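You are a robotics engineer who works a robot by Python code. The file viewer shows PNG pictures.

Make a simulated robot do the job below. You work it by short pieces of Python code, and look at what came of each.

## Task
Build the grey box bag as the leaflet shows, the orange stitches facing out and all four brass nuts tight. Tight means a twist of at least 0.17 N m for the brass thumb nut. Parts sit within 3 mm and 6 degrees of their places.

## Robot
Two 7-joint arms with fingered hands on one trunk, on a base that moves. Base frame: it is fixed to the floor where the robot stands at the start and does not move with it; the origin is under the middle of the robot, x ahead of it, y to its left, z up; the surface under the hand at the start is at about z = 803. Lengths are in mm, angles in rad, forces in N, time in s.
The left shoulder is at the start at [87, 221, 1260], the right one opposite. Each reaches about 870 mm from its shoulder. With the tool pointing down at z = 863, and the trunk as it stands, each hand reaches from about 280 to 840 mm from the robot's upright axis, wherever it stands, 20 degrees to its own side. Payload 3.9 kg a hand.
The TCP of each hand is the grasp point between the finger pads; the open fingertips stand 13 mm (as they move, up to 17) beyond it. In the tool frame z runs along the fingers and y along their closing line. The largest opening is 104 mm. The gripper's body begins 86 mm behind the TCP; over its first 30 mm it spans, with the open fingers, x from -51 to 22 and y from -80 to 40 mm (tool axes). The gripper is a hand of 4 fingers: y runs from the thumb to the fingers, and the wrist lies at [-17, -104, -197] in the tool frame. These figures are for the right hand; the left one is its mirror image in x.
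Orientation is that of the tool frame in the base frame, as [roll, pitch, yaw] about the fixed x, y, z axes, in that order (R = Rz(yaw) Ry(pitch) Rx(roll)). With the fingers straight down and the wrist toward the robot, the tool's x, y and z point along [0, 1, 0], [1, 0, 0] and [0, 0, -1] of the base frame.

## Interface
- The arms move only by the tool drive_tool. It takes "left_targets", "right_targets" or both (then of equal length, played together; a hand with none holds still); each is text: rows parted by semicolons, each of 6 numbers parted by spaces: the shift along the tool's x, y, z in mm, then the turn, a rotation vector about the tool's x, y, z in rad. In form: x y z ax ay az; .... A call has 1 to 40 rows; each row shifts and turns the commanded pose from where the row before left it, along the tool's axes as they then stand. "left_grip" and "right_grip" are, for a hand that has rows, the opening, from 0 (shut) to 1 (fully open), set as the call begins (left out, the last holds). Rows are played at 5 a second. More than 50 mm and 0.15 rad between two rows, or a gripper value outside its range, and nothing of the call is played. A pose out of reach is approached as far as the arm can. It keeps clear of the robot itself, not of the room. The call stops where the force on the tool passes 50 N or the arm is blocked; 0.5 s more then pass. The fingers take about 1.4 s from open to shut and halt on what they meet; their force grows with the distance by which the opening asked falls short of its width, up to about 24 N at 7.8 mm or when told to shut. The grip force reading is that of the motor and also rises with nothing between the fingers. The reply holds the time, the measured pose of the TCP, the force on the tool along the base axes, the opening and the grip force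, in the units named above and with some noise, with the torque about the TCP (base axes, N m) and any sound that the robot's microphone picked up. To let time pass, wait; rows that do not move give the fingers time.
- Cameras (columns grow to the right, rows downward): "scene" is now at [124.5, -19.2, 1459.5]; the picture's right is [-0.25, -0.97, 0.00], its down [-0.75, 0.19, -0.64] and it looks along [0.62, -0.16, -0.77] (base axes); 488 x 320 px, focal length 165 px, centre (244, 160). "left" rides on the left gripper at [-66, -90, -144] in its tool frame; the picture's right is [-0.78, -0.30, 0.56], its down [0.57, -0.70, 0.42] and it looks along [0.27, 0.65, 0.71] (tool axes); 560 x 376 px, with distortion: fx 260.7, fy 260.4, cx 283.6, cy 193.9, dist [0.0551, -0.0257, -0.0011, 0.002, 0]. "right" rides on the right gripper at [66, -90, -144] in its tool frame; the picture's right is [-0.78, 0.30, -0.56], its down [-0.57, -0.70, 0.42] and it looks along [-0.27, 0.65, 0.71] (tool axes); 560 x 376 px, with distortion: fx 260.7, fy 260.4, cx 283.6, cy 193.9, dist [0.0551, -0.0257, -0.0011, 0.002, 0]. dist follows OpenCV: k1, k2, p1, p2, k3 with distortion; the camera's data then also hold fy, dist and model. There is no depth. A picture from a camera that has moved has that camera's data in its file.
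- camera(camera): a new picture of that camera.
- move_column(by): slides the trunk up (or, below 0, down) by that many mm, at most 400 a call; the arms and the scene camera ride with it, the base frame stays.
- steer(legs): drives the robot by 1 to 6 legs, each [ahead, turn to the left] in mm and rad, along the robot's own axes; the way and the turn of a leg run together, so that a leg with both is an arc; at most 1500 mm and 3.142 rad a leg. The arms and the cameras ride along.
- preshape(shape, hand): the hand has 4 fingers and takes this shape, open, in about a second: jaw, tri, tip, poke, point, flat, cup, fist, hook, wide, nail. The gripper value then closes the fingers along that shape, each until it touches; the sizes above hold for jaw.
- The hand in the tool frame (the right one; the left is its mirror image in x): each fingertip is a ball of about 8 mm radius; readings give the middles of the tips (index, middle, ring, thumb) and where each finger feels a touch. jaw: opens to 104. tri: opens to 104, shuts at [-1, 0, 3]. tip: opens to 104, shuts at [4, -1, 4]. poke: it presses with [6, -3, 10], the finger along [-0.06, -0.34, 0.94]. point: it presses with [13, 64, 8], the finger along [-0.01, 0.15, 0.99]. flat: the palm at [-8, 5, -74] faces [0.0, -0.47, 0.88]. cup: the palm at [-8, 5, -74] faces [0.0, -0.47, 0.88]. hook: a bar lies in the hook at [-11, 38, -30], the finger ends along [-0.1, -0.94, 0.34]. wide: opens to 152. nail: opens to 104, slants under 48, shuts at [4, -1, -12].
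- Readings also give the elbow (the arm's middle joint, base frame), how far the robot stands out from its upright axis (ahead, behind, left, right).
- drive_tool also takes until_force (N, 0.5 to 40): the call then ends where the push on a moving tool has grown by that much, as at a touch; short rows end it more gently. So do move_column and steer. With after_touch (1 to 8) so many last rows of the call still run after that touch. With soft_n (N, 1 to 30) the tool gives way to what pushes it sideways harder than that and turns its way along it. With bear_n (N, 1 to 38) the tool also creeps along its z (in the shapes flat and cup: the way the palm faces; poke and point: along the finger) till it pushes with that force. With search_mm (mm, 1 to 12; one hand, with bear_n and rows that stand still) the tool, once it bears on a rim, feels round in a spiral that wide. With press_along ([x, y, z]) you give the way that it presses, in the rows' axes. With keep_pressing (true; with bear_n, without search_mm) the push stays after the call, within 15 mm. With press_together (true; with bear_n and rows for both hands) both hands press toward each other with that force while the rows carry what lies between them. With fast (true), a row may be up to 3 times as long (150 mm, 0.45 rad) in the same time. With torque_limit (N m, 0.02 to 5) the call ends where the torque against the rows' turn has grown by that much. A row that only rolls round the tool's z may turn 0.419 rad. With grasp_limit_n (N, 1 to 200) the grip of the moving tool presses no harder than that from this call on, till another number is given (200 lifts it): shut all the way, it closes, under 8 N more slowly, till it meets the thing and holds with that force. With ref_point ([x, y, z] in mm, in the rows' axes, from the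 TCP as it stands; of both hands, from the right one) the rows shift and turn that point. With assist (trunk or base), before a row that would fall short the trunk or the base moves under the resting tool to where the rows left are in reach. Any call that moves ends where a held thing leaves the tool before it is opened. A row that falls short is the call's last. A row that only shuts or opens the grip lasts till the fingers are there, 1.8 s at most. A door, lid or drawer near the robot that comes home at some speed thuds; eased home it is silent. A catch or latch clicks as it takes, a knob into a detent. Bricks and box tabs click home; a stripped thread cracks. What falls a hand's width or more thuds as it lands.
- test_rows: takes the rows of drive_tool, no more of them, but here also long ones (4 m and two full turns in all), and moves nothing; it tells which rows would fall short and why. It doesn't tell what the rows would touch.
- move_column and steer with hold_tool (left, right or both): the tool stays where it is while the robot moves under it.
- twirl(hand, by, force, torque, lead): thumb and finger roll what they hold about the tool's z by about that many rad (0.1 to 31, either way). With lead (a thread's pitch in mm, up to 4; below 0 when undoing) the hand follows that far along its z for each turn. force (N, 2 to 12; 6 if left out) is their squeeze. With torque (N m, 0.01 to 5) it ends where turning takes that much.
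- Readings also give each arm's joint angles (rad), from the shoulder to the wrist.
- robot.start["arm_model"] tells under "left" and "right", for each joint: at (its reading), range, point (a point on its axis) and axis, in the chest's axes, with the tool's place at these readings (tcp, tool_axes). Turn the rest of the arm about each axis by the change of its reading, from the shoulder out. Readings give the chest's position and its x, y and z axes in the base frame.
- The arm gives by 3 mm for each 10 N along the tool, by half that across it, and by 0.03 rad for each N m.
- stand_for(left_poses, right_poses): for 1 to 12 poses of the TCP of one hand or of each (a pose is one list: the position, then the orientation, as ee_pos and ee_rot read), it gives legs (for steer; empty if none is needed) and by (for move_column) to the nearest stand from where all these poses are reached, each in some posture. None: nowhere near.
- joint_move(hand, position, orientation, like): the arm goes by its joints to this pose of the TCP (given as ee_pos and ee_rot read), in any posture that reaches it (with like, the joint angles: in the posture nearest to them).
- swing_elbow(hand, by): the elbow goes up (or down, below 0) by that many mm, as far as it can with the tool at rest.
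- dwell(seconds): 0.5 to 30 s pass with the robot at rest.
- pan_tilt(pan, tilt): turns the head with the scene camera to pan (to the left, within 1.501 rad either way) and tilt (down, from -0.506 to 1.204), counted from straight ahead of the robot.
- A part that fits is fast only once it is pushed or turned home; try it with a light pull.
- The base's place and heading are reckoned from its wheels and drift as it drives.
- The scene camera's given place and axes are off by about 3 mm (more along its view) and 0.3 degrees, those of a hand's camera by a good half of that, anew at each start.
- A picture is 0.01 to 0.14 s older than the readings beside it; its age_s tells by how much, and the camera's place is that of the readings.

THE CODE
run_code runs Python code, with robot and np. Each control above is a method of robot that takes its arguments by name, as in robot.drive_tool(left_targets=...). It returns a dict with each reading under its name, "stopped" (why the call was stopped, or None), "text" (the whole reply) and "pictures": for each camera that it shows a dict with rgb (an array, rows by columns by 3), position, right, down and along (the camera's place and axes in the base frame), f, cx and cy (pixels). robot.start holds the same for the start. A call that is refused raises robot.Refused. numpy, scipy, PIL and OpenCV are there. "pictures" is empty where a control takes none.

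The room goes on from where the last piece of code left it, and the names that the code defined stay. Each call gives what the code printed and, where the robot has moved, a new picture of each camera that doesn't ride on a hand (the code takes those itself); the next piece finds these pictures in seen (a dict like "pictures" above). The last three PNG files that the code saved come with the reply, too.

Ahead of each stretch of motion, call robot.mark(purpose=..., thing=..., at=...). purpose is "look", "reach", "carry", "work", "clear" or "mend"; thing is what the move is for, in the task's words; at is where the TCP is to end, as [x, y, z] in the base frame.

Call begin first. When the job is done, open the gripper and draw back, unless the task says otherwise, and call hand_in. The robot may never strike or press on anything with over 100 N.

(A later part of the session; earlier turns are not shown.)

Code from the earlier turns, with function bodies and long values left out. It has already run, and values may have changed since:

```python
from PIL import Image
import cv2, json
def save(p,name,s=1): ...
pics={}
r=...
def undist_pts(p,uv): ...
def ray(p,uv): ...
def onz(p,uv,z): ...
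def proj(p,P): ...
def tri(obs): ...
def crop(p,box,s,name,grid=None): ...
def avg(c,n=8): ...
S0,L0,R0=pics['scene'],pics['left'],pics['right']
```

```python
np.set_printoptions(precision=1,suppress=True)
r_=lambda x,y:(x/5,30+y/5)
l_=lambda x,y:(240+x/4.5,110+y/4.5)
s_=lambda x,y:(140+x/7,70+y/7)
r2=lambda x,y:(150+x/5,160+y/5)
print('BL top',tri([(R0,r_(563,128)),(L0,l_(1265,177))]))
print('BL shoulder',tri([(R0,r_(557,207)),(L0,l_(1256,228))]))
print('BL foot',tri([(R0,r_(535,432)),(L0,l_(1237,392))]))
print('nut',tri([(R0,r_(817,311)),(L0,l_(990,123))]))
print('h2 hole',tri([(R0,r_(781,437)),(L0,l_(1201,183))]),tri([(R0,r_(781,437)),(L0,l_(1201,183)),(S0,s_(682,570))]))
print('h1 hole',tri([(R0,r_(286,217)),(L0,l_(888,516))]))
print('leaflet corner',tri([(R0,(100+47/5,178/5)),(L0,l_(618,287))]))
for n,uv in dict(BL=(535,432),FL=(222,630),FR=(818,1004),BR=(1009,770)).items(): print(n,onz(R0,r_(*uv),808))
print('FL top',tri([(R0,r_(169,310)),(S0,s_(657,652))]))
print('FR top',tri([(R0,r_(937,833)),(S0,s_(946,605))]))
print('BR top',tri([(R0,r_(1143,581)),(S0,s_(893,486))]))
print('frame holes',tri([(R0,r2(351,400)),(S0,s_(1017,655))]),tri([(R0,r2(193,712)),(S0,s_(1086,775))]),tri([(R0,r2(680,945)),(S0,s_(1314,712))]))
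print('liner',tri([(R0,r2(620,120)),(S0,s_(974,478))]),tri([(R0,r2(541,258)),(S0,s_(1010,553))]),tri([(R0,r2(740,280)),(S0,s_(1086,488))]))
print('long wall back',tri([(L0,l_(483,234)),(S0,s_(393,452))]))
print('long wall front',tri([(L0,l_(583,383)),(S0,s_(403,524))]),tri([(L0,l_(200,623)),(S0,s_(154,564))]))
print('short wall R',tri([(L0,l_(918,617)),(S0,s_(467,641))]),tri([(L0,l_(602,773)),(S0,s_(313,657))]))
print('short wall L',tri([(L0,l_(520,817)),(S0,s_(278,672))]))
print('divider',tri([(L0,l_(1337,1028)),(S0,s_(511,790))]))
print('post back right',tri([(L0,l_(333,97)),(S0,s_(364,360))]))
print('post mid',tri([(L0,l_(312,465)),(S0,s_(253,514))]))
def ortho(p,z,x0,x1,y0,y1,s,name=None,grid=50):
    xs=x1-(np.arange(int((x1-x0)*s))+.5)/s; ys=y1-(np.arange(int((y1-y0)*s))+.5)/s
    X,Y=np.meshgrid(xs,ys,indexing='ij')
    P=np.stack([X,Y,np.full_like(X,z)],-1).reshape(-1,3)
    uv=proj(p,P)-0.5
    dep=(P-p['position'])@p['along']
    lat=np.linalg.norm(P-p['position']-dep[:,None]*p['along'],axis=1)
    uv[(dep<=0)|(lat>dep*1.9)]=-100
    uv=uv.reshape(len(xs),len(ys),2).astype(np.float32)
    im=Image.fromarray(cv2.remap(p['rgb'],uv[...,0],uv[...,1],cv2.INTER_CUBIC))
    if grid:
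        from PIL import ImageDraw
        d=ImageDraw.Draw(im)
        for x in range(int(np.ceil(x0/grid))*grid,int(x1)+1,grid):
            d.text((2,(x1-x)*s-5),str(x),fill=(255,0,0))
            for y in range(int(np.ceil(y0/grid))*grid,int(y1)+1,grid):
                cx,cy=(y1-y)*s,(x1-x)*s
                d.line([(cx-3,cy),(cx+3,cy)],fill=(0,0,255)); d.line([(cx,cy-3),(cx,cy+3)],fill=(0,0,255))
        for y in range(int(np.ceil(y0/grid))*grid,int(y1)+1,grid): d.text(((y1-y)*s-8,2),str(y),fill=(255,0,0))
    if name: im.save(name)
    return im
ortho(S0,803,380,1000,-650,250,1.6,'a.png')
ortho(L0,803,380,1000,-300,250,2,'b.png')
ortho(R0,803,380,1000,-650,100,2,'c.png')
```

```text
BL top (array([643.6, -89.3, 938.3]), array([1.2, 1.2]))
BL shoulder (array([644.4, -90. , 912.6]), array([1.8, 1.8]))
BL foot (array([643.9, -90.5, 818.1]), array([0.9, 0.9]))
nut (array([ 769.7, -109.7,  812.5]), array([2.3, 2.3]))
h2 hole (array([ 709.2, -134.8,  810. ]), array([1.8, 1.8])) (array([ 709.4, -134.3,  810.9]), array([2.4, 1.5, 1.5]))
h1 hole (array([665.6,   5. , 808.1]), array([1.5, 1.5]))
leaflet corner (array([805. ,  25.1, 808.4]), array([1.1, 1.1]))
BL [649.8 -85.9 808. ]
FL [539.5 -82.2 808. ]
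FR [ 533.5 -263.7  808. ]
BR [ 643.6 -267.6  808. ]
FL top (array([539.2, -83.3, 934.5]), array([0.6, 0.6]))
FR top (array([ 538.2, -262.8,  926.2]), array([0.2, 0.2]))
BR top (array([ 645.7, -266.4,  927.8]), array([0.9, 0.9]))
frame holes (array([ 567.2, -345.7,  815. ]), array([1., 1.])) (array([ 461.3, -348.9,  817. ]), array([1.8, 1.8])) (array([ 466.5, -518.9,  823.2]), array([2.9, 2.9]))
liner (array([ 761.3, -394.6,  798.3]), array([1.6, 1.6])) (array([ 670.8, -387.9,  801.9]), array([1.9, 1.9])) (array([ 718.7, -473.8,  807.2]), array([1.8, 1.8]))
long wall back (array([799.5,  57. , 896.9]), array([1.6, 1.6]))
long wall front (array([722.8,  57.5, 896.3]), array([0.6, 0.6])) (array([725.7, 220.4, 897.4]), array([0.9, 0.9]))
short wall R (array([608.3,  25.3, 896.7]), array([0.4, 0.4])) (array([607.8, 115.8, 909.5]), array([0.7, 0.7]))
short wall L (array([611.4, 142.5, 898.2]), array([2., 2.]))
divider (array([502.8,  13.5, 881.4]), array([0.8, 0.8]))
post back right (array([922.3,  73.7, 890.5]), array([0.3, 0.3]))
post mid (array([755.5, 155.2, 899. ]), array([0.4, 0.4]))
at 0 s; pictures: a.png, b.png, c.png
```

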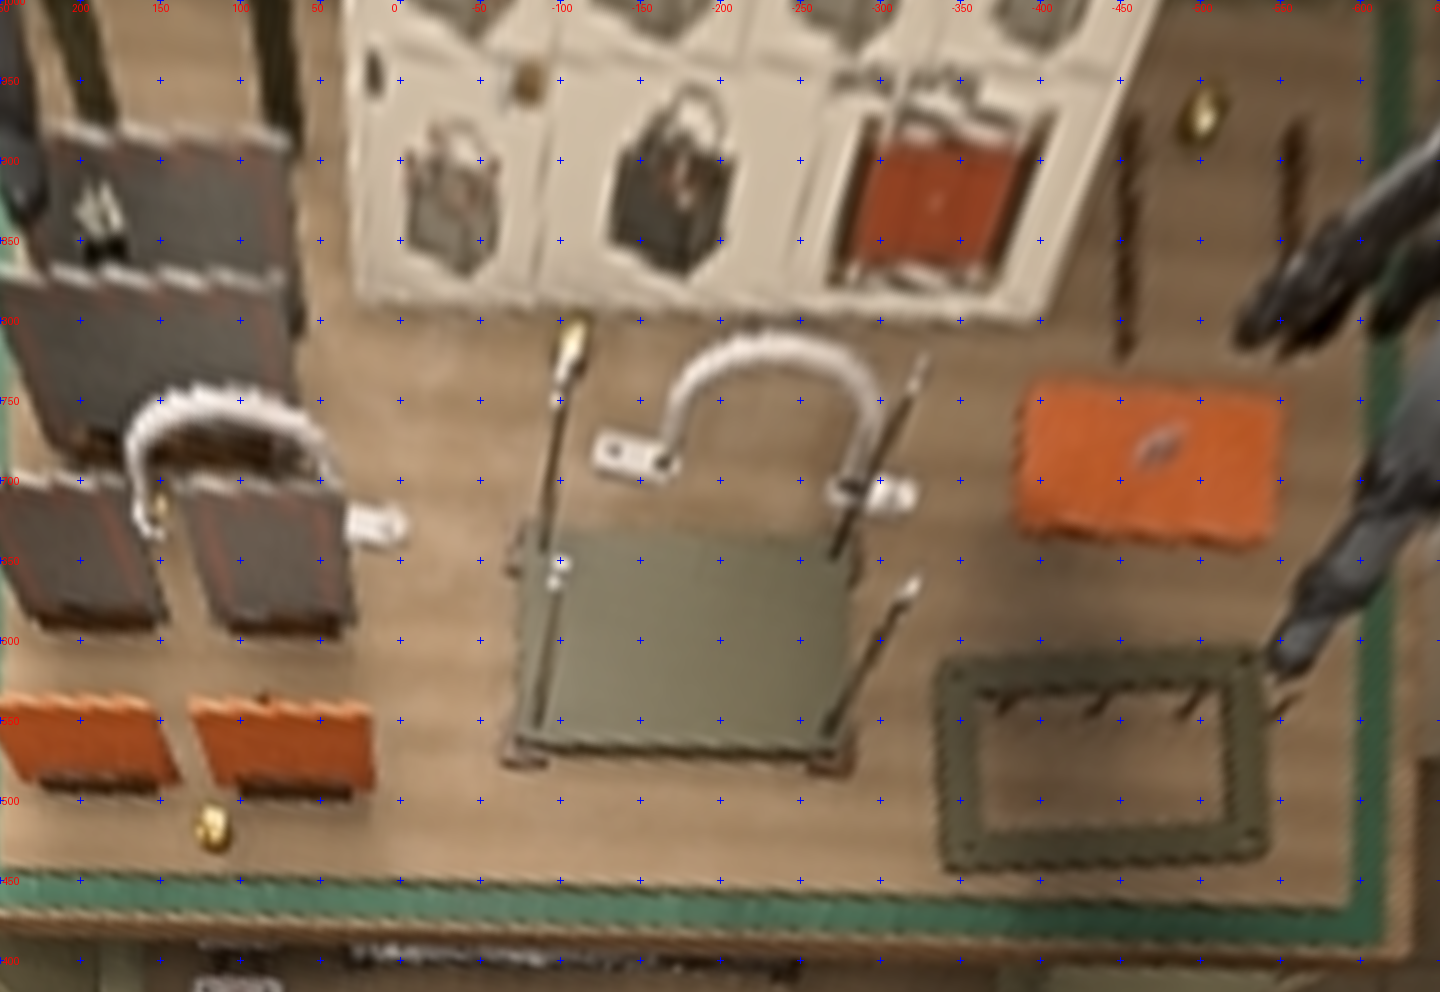

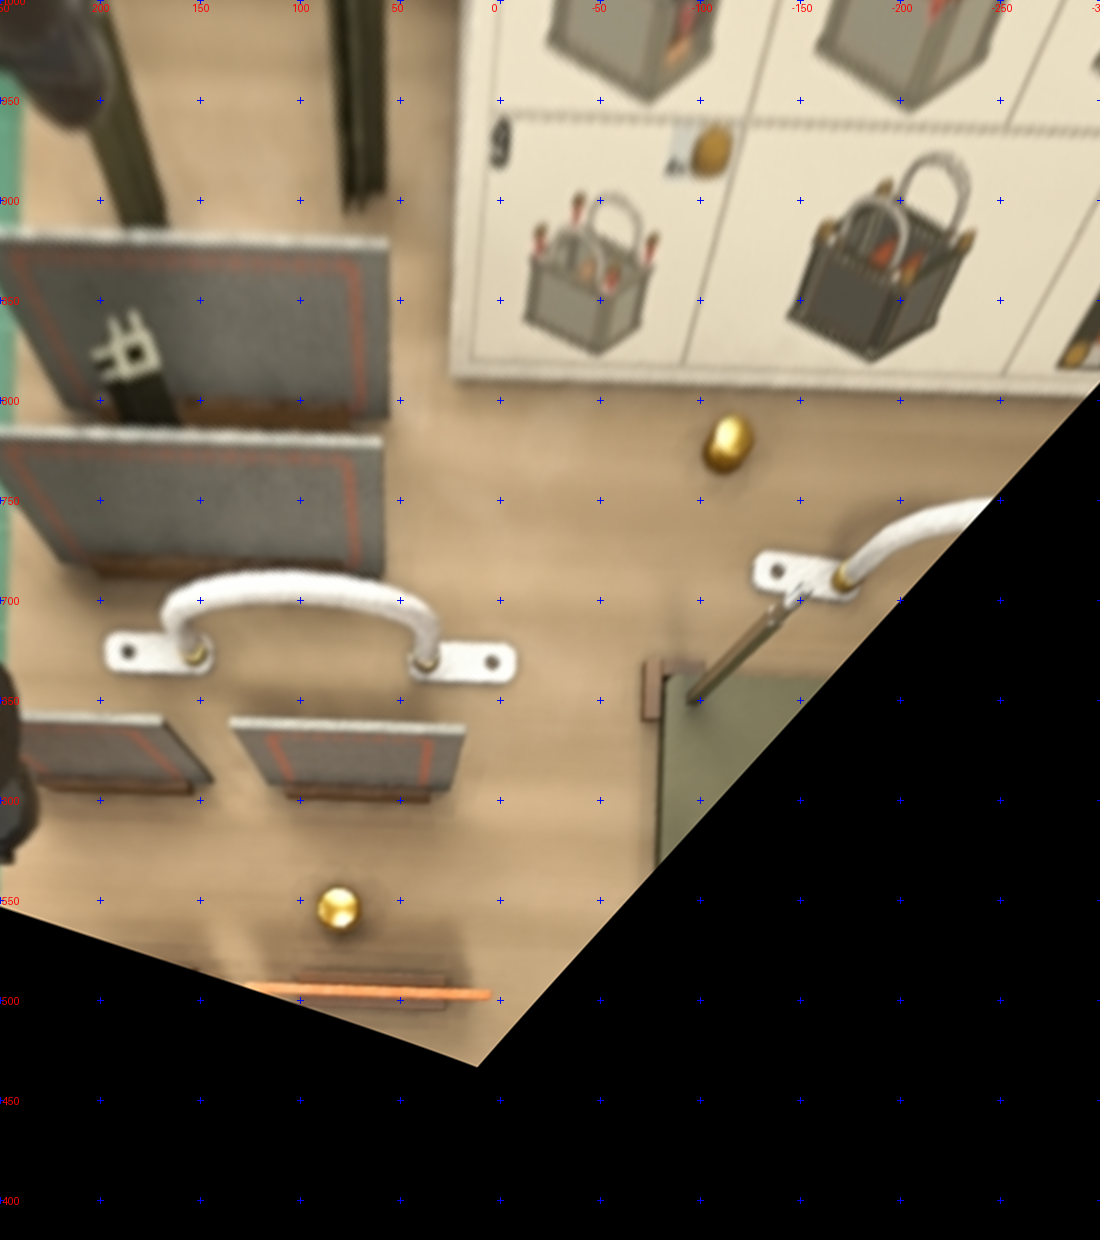

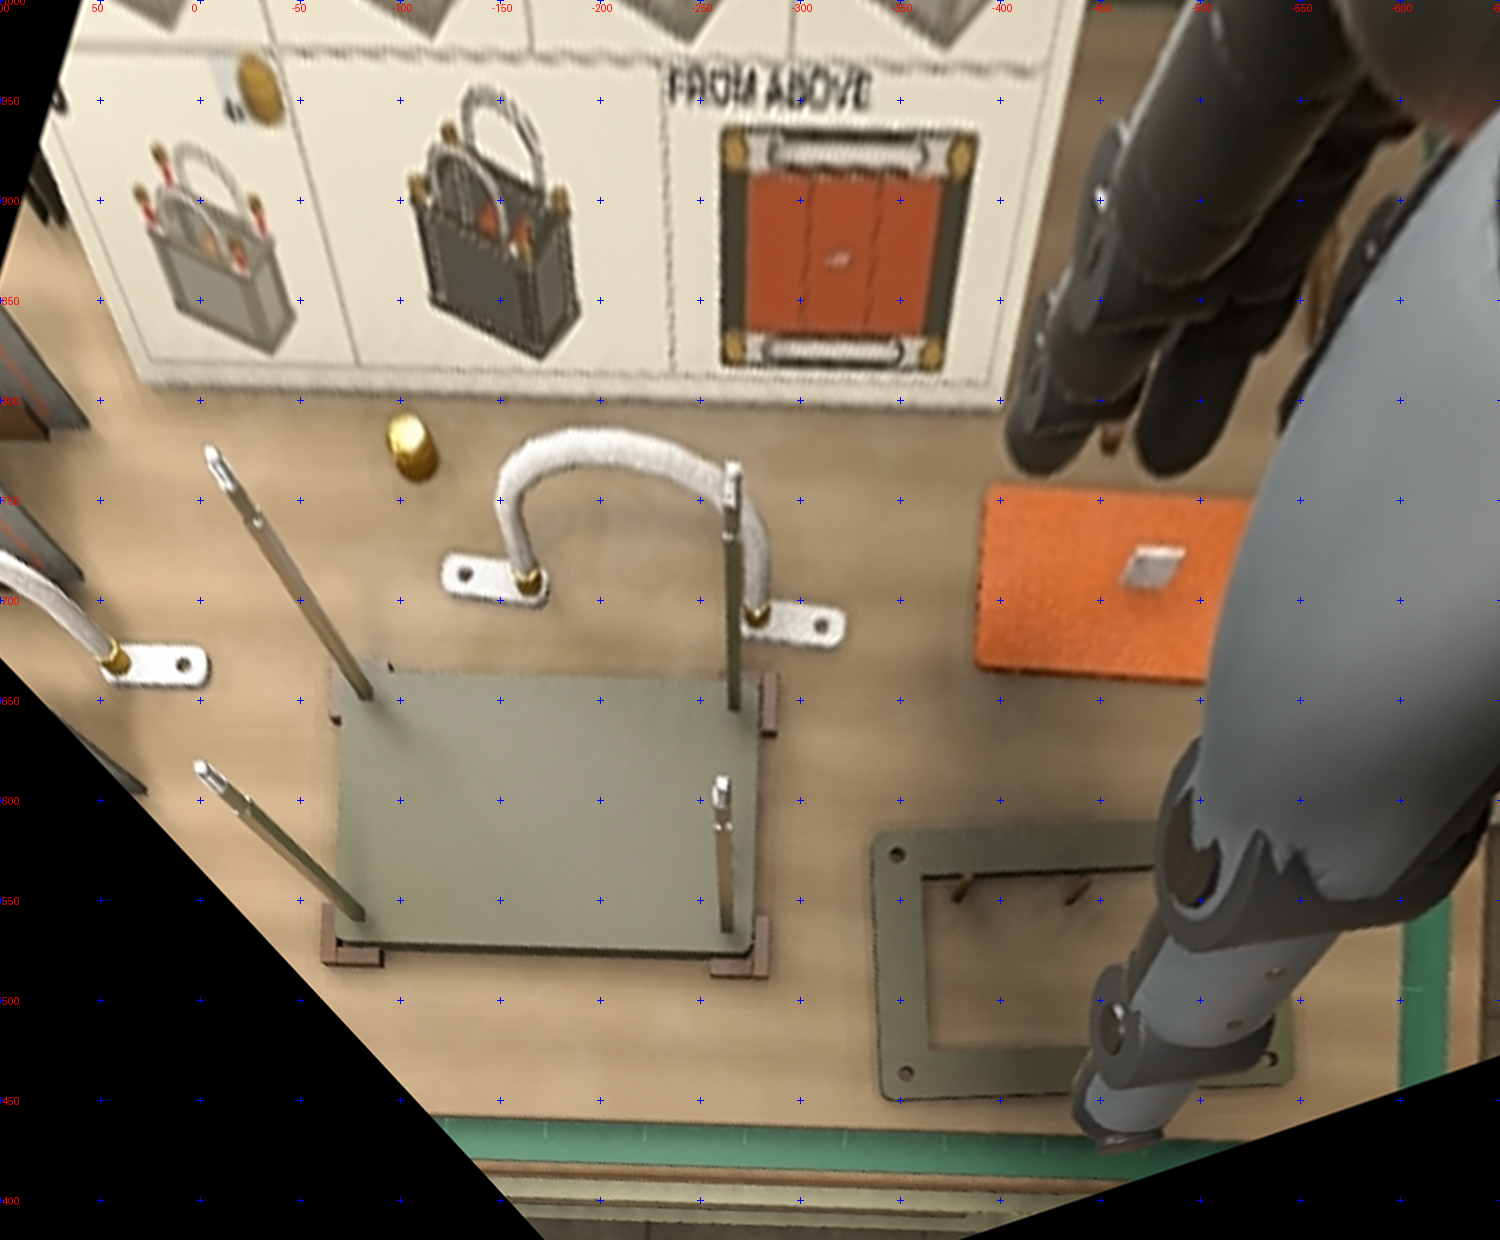

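```python
from scipy.spatial.transform import Rotation as Rot
from scipy.optimize import least_squares
AM=robot.start['arm_model']
def skew(a): return np.array([[0,-a[2],a[1]],[a[2],0,-a[0]],[-a[1],a[0],0]])
def rodr(a,t):
    K=skew(a); return np.eye(3)+np.sin(t)*K+(1-np.cos(t))*K@K
for h in AM:
    m=AM[h]; m['A']=np.array(m['axis'],float); m['A']/=np.linalg.norm(m['A'],axis=1,keepdims=True); m['P']=np.array(m['point'],float); m['q0']=np.array(m['at']); m['rng']=np.array(m['range'])
    m['R0']=np.array(m['tool_axes']).T; m['t0']=np.array(m['tcp'],float)
def fk(h,q):
    m=AM[h]; R=np.eye(3); t=np.zeros(3); pts=[]; axs=[]
    for i in range(7):
        pts.append(R@m['P'][i]+t); axs.append(R@m['A'][i])
        Ri=rodr(m['A'][i],q[i]-m['q0'][i]); ti=m['P'][i]-Ri@m['P'][i]
        t=R@ti+t; R=R@Ri
    return R@m['t0']+t, R@m['R0'], np.array(pts), np.array(axs)
def Rz(a): return Rot.from_euler('z',a,degrees=True).as_matrix()
RN=np.array([[0,1,0],[1,0,0],[0,0,-1.]]).T
def Rdown(psi): return Rz(psi)@RN
def ik(h,p,R,q,it=60,marg=0.05):
    m=AM[h]; q=np.array(q,float); lo=m['rng'][:,0]+marg; hi=m['rng'][:,1]-marg
    for k in range(it):
        t,Rc,pts,axs=fk(h,q)
        e=np.r_[(p-t)/300,Rot.from_matrix(R@Rc.T).as_rotvec()]
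        if np.linalg.norm(e)<1e-3: return q,True
        J=np.vstack([np.cross(axs,t-pts).T/300,axs.T])
        free=np.ones(7,bool)
        for _ in range(3):
            Jf=J*free; dq=Jf.T@np.linalg.solve(Jf@Jf.T+2e-3*np.eye(6),e)
            bad=((q<=lo)&(dq<0))|((q>=hi)&(dq>0))
            if not bad.any(): break
            free&=~bad
        n=np.abs(dq).max()
        if n>0.4: dq*=0.4/n
        q=np.clip(q+dq,lo,hi)
    return q,False
rng=np.random.default_rng(0)
def reach(h,p,R,stand,n=6):
    bx,by,th,dz=stand; Rb=Rz(th)
    pc=Rb.T@(np.array(p,float)-[bx,by,1250.6+dz]); Rc=Rb.T@R
    m=AM[h]
    for i in range(n):
        q=m['q0'] if i==0 else rng.uniform(m['rng'][:,0],m['rng'][:,1])
        q,ok=ik(h,pc,Rc,q,40)
        if ok: return q
    return None
def yawmap(h,p,stand):
    return ''.join(('|' if psi==0 else '#') if reach(h,p,Rdown(psi),stand) is not None else '.' for psi in range(-180,181,30))
import time
t0=time.time()
for stand in [(130,0,0,0),(130,0,0,-120),(130,0,0,100)]:
    print(stand)
    for h,n,p in [('left','postfar',(922,74,885)),('left','wall',(799,139,880)),('left','wall',(723,139,880)),('left','short',(608,70,880)),('left','div',(503,185,870)),('left','BL',(646,-88,1000)),('left','BR',(644,-267,1000)),('left','Bwall',(646,-177,890)),('left','Bwall hi',(646,-177,1010)),('right','Bwall',(646,-177,890)),('right','Bwall hi',(646,-177,1010)),('right','wall',(723,139,880)),('right','nut',(920,-500,812)),('right','frame',(470,-440,812))]:
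        print(f'{h:6}{n:10}',yawmap(h,p,stand))
print(time.time()-t0)
```

```text
(130, 0, 0, 0)
left  postfar    ......|......
left  wall       ...###|###...
left  wall       .#####|#####.
left  short      .#####|######
left  div        ######|######
left  BL         .#####|######
left  BR         ..####|#.....
left  Bwall      ..####|##....
left  Bwall hi   .#####|##....
right Bwall      ######|######
right Bwall hi   .#####|######
right wall       .....#|#.#...
right nut        .............
right frame      ######|######
(130, 0, 0, -120)
left  postfar    .....#|#.....
left  wall       ...###|###...
left  wall       ######|######
left  short      ######|##.###
left  div        ######.#####.
left  BL         ######|###..#
left  BR         ..####|#.....
left  Bwall      .#####|##....
left  Bwall hi   .#####|##....
right Bwall      #...##|####.#
right Bwall hi   ##..##|######
right wall       ....##|####..
right nut        .............
right frame      ####.#|######
(130, 0, 0, 100)
left  postfar    .............
left  wall       ....##|##....
left  wall       ..####|####..
left  short      ######|####.#
left  div        ######|######
left  BL         .#####|###...
left  BR         ...###|......
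left  Bwall      ...###|#.....
left  Bwall hi   ..####|##....
right Bwall      ..####|######
right Bwall hi   ##.###|######
right wall       .....#|#.....
right nut        .............
right frame      ######|######
27.356430292129517
at 0 s; pictures: none, as the robot has not moved
```

```python
print('leaflet TL',tri([(L0,(270+30/5,122/5)),(S0,s_(372,108))]))
print('leaflet TR',tri([(R0,(100+1410/5,293/5)),(S0,s_(947,44))]))
print('leaflet BR',onz(R0,(100+912/5,872/5),805))
for z in (0,100,200,300): print(z,'bumper',onz(S0,(760/3,812/3),z),'bench foot',onz(S0,(575/3,768/3),z),onz(S0,(915/3,690/3),z))
print(robot.stand_for(left_poses=[[922,74,885,np.pi,0,np.pi/2],[890,180,885,np.pi,0,np.pi/2],[644,-267,1000,np.pi,0,np.pi/2],[723,139,880,np.pi,0,-np.pi/2]])['text'])
crop(S0,(100,200,340,320),6,'a.png',20)
crop(L0,(230,100,370,240),8,'b.png',10)
crop(R0,(0,0,140,80),8,'c.png',10)
```

```text
leaflet TL (array([ 916.2,   22.9, 1091.8]), array([2.4, 2.4]))
leaflet TR (array([ 956.9, -404.9, 1068.3]), array([0.7, 0.7]))
leaflet BR [ 793.6 -401.   805. ]
0 bumper [ 251.1 -122.8    0. ] bench foot [460.9 313.1   0. ] [ 418.8 -629.7    0. ]
100 bumper [ 242.4 -115.7  100. ] bench foot [437.8 290.3 100. ] [ 398.6 -587.9  100. ]
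200 bumper [ 233.7 -108.6  200. ] bench foot [414.8 267.6 200. ] [ 378.4 -546.1  200. ]
300 bumper [ 225.1 -101.5  300. ] bench foot [391.7 244.8 300. ] [ 358.3 -504.2  300. ]
legs: [[0.0, 0.785], [106.1, 0.0], [0.0, -1.833]]
by: -100.0
at 0 s; pictures: scene, a.png, b.png, c.png
```

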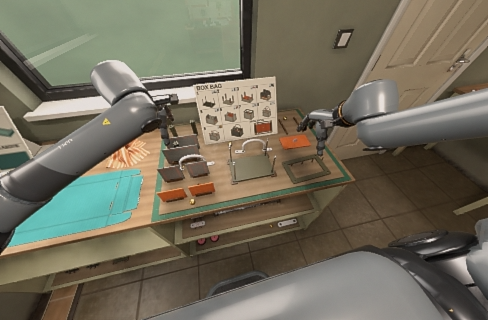

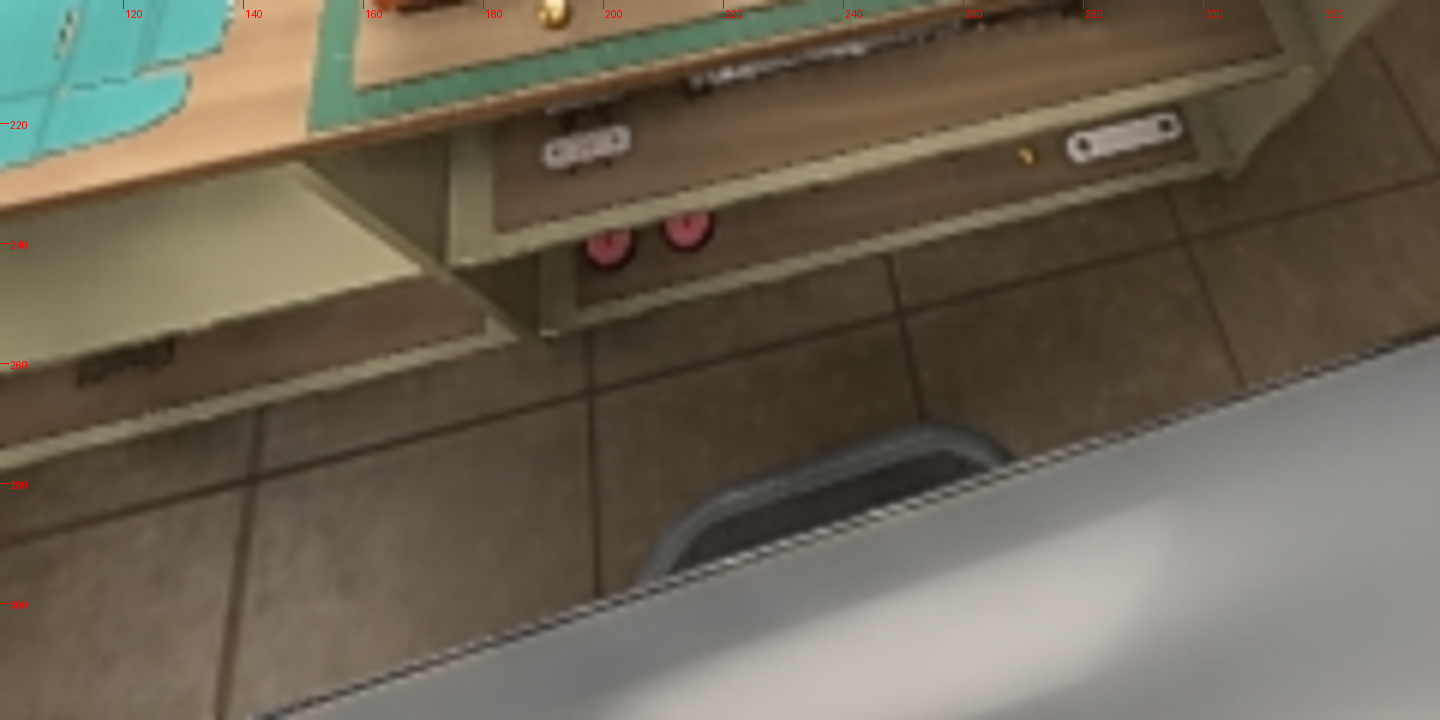

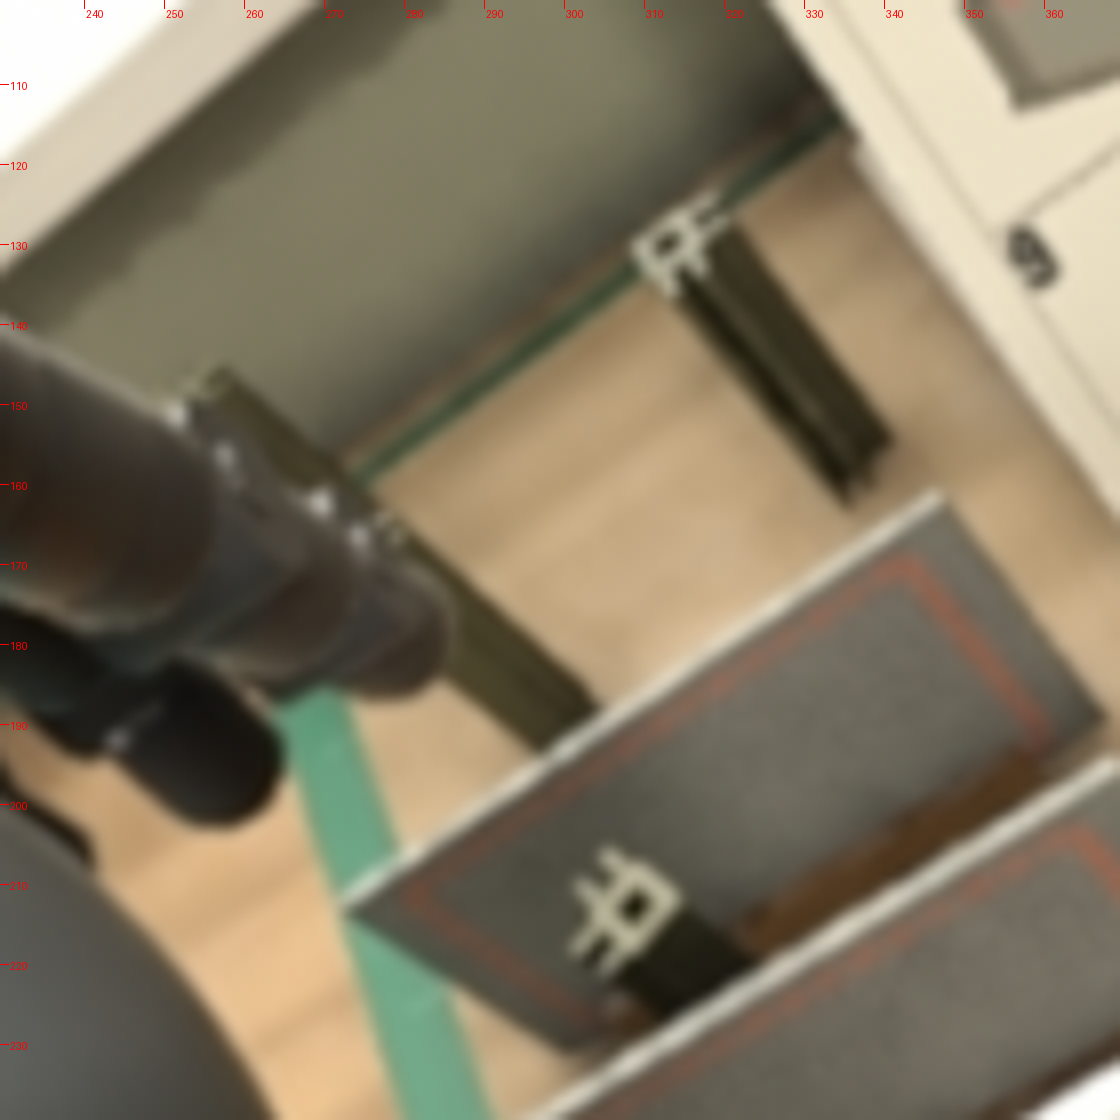

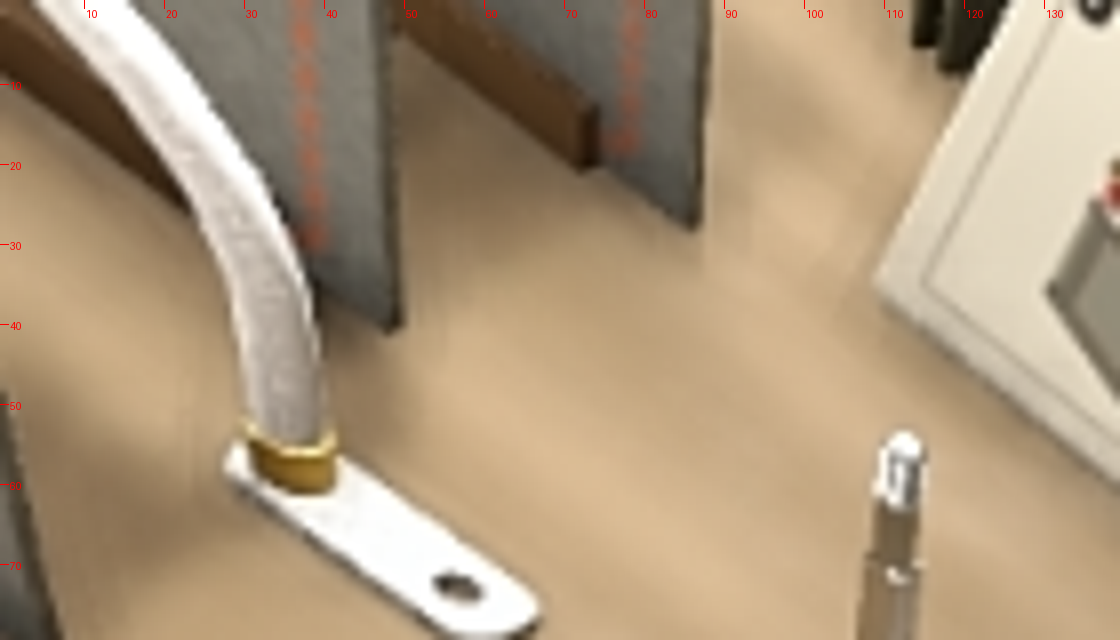

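```python
def show(r,hs=('left','right')):
    print('t',r['time'],'stopped',r['stopped'])
    for h in hs:
        print(h,np.array(r[h+'_ee_pos']),np.round(r[h+'_ee_rot'],3).tolist(),'F',np.array(r[h+'_contact_force']),'M',r[h+'_moment'],'w',r[h+'_width'],'g',r[h+'_grasp_force'])
robot.mark(purpose='reach',thing='corner posts',at=[740,118,1108])
st=robot.steer(legs=[[145,0]])
print(st['text'])
S1,L1,R1=avg('scene'),avg('left'),avg('right')
save(L1,'a.png',2.5); save(R1,'b.png',2.5); crop(S1,(110,70,400,280),5,'c.png',10)
```

```text
time: 1.8
left_ee_pos: [743.0, 119.1, 1107.4]
left_ee_rot: [-3.14, 0.002, 1.572]
left_contact_force: [0.2, -0.3, 0.0]
left_moment: [0.02, 0.02, -0.02]
left_width: 103.7
left_grasp_force: 0.2
left_shape: jaw
left_fingertips: [[-12.6, 59.0, 2.8], [10.5, 60.0, 4.7], [35.3, 59.7, 0.4], [-0.9, -60.2, 1.0]]
left_joint angles: [0.937, 0.918, -0.761, 2.065, 0.791, -1.585, 1.103]
left_elbow: [445.5, 403.6, 1179.2]
right_ee_pos: [604.3, -332.8, 1081.8]
right_ee_rot: [-3.137, 0.0, 1.571]
right_contact_force: [-0.6, 0.2, 0.8]
right_moment: [0.0, 0.04, -0.02]
right_width: 103.6
right_grasp_force: 0.0
right_shape: jaw
right_fingertips: [[12.9, 59.4, 2.4], [-11.3, 59.8, 4.0], [-34.6, 59.9, -0.1], [-0.2, -60.1, 1.0]]
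right_joint angles: [0.159, 2.56, -0.524, 2.51, 1.084, -0.23, 1.363]
right_elbow: [218.5, -394.9, 1485.8]
trunk travel left (down, up): [-705.0, 235.0]
robot x, y, heading: [147.4, -3.7, 0.001]
stands out: [674.0, 235.0, 477.0, 468.0]
chest position: [149.0, -0.3, 1252.0]
chest axes: [[1.0, 0.0003, -0.0018], [-0.0003, 1.0, 0.0001], [0.0018, -0.0001, 1.0]]
head pan, tilt: [-0.251, 0.88]
at 2 s; pictures: scene, a.png, b.png, c.png
```

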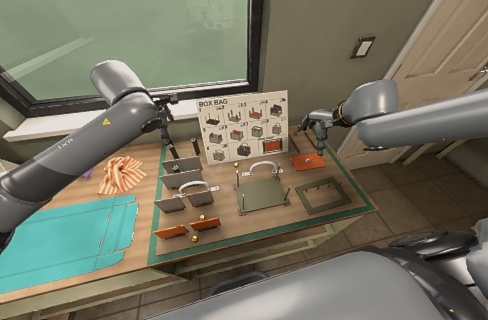

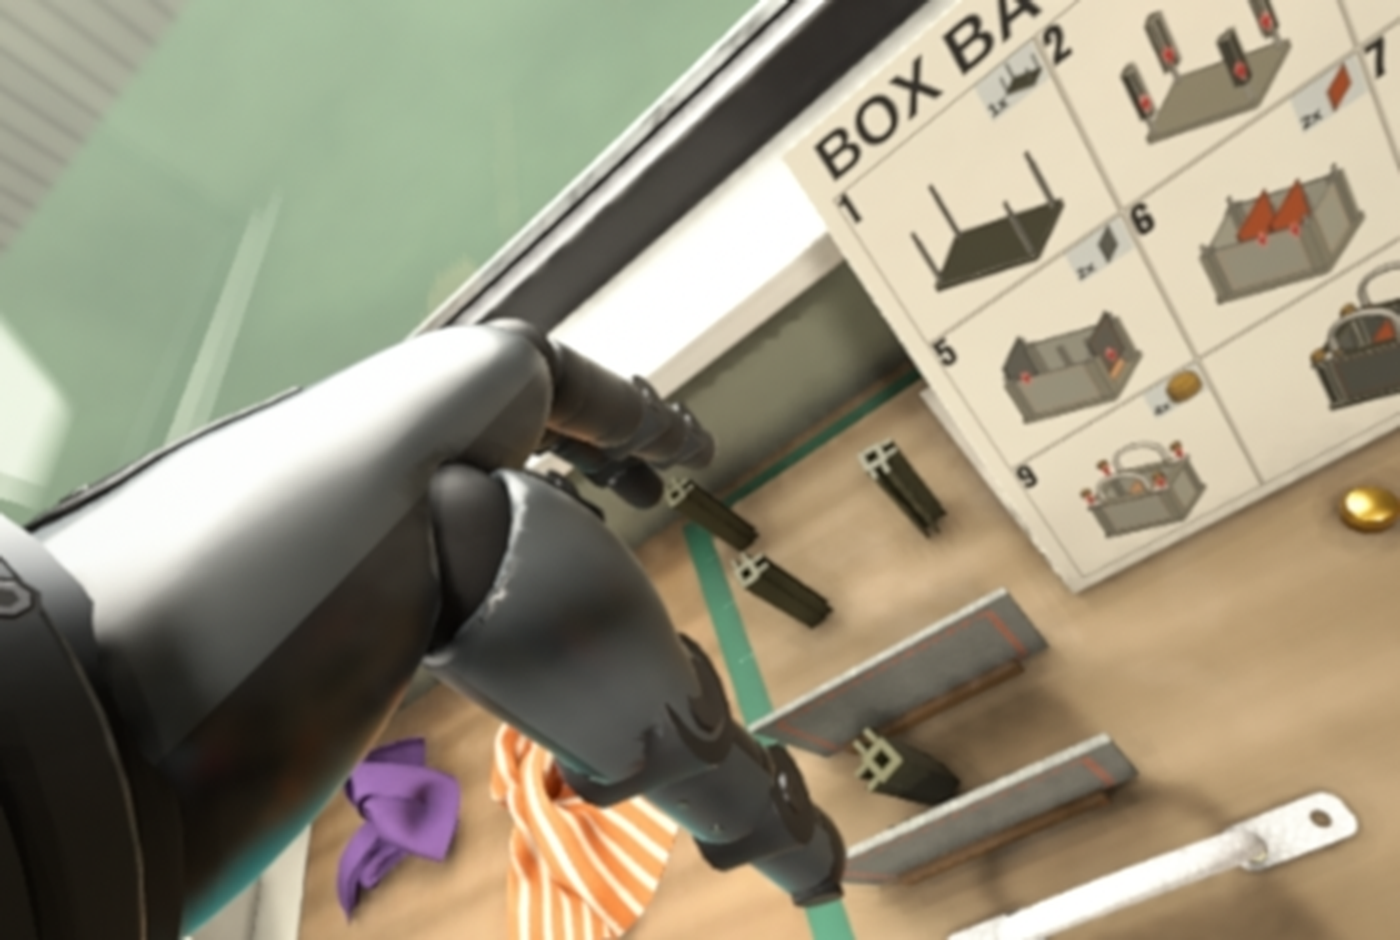

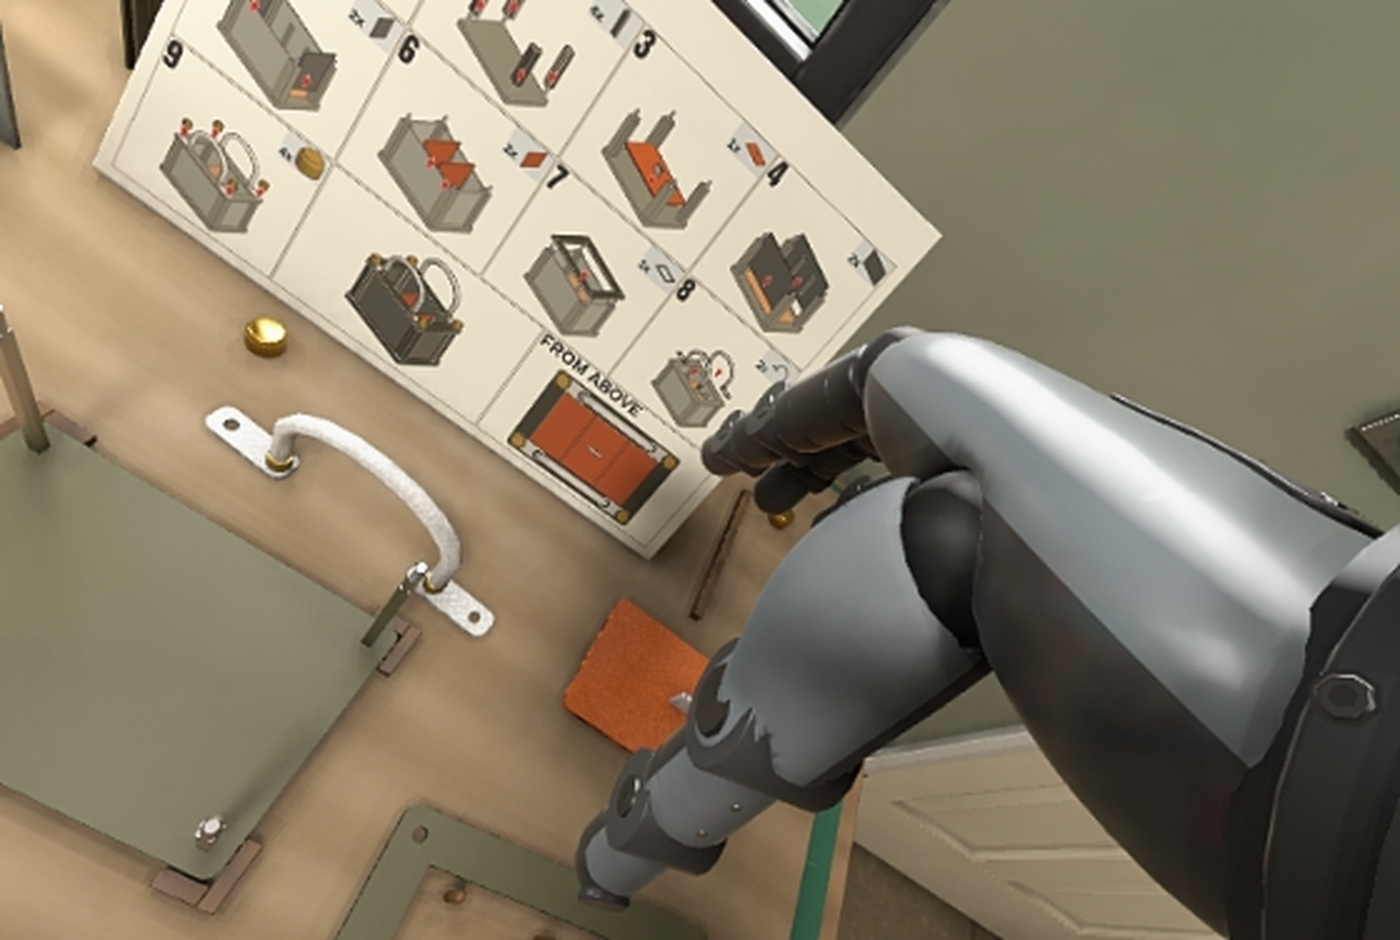

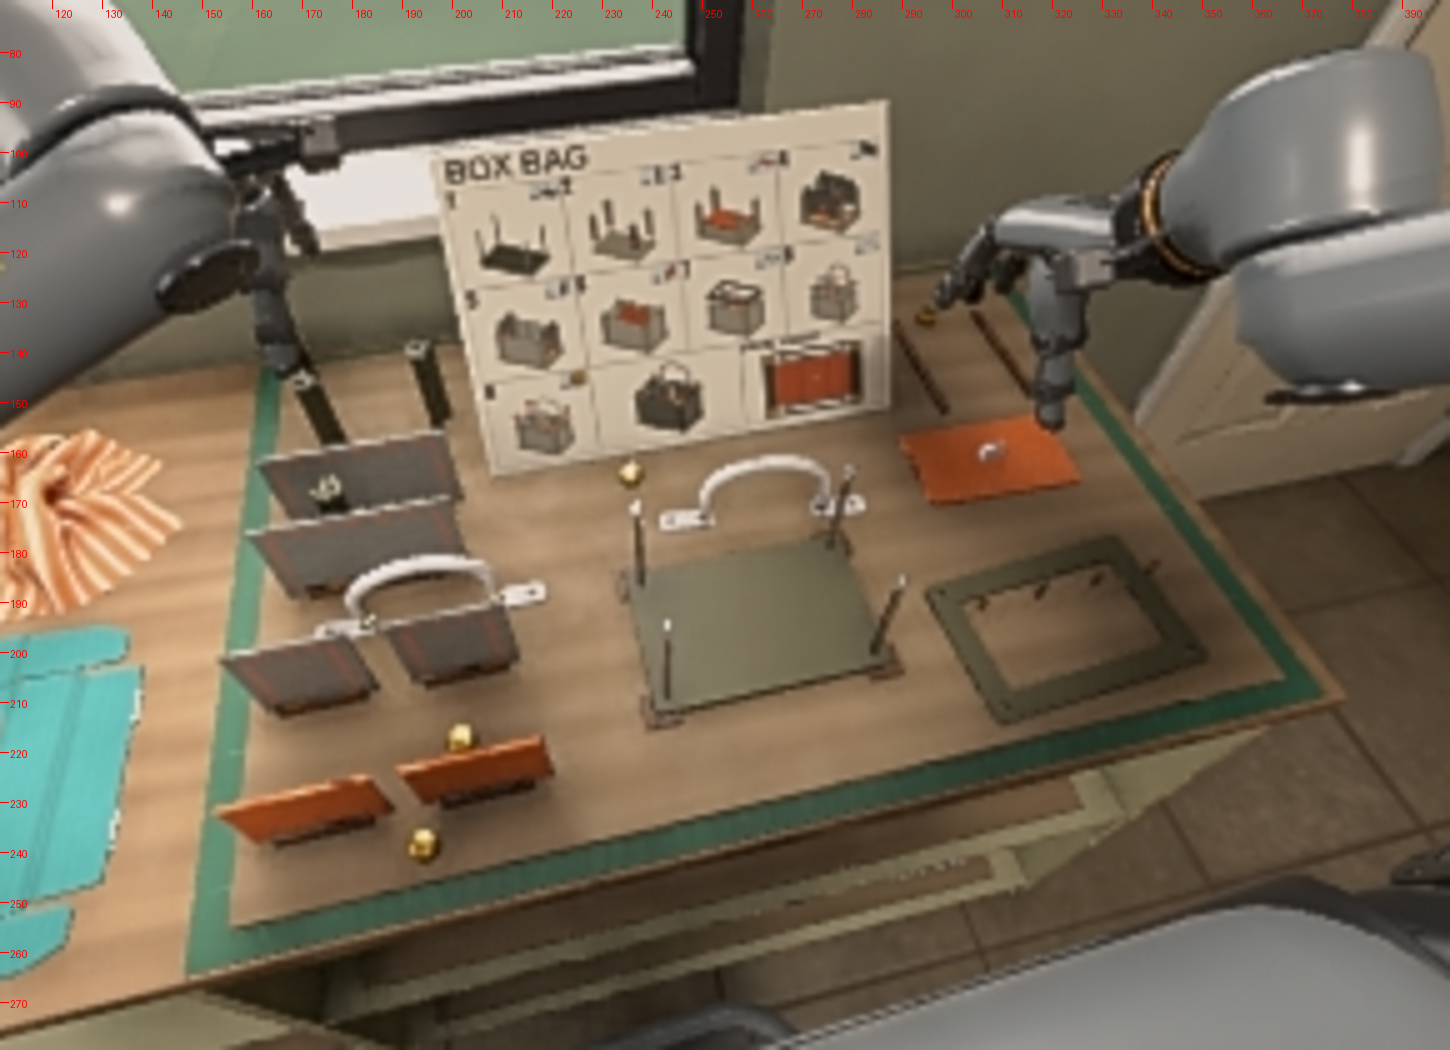

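```python
print(L1['position'],R1['position'],S1['position'])
ortho(L1,895,700,980,30,250,5,'a.png',20)
ortho(L1,803,620,1000,-150,250,3,'b.png',20)
ortho(R1,806,480,820,-560,-50,3,'c.png',20)
```

```text
[ 653.3   52.5 1251.4] [ 513.8 -267.9 1224.1] [ 273.   -19.4 1459.3]
at 2 s; pictures: a.png, b.png, c.png
```

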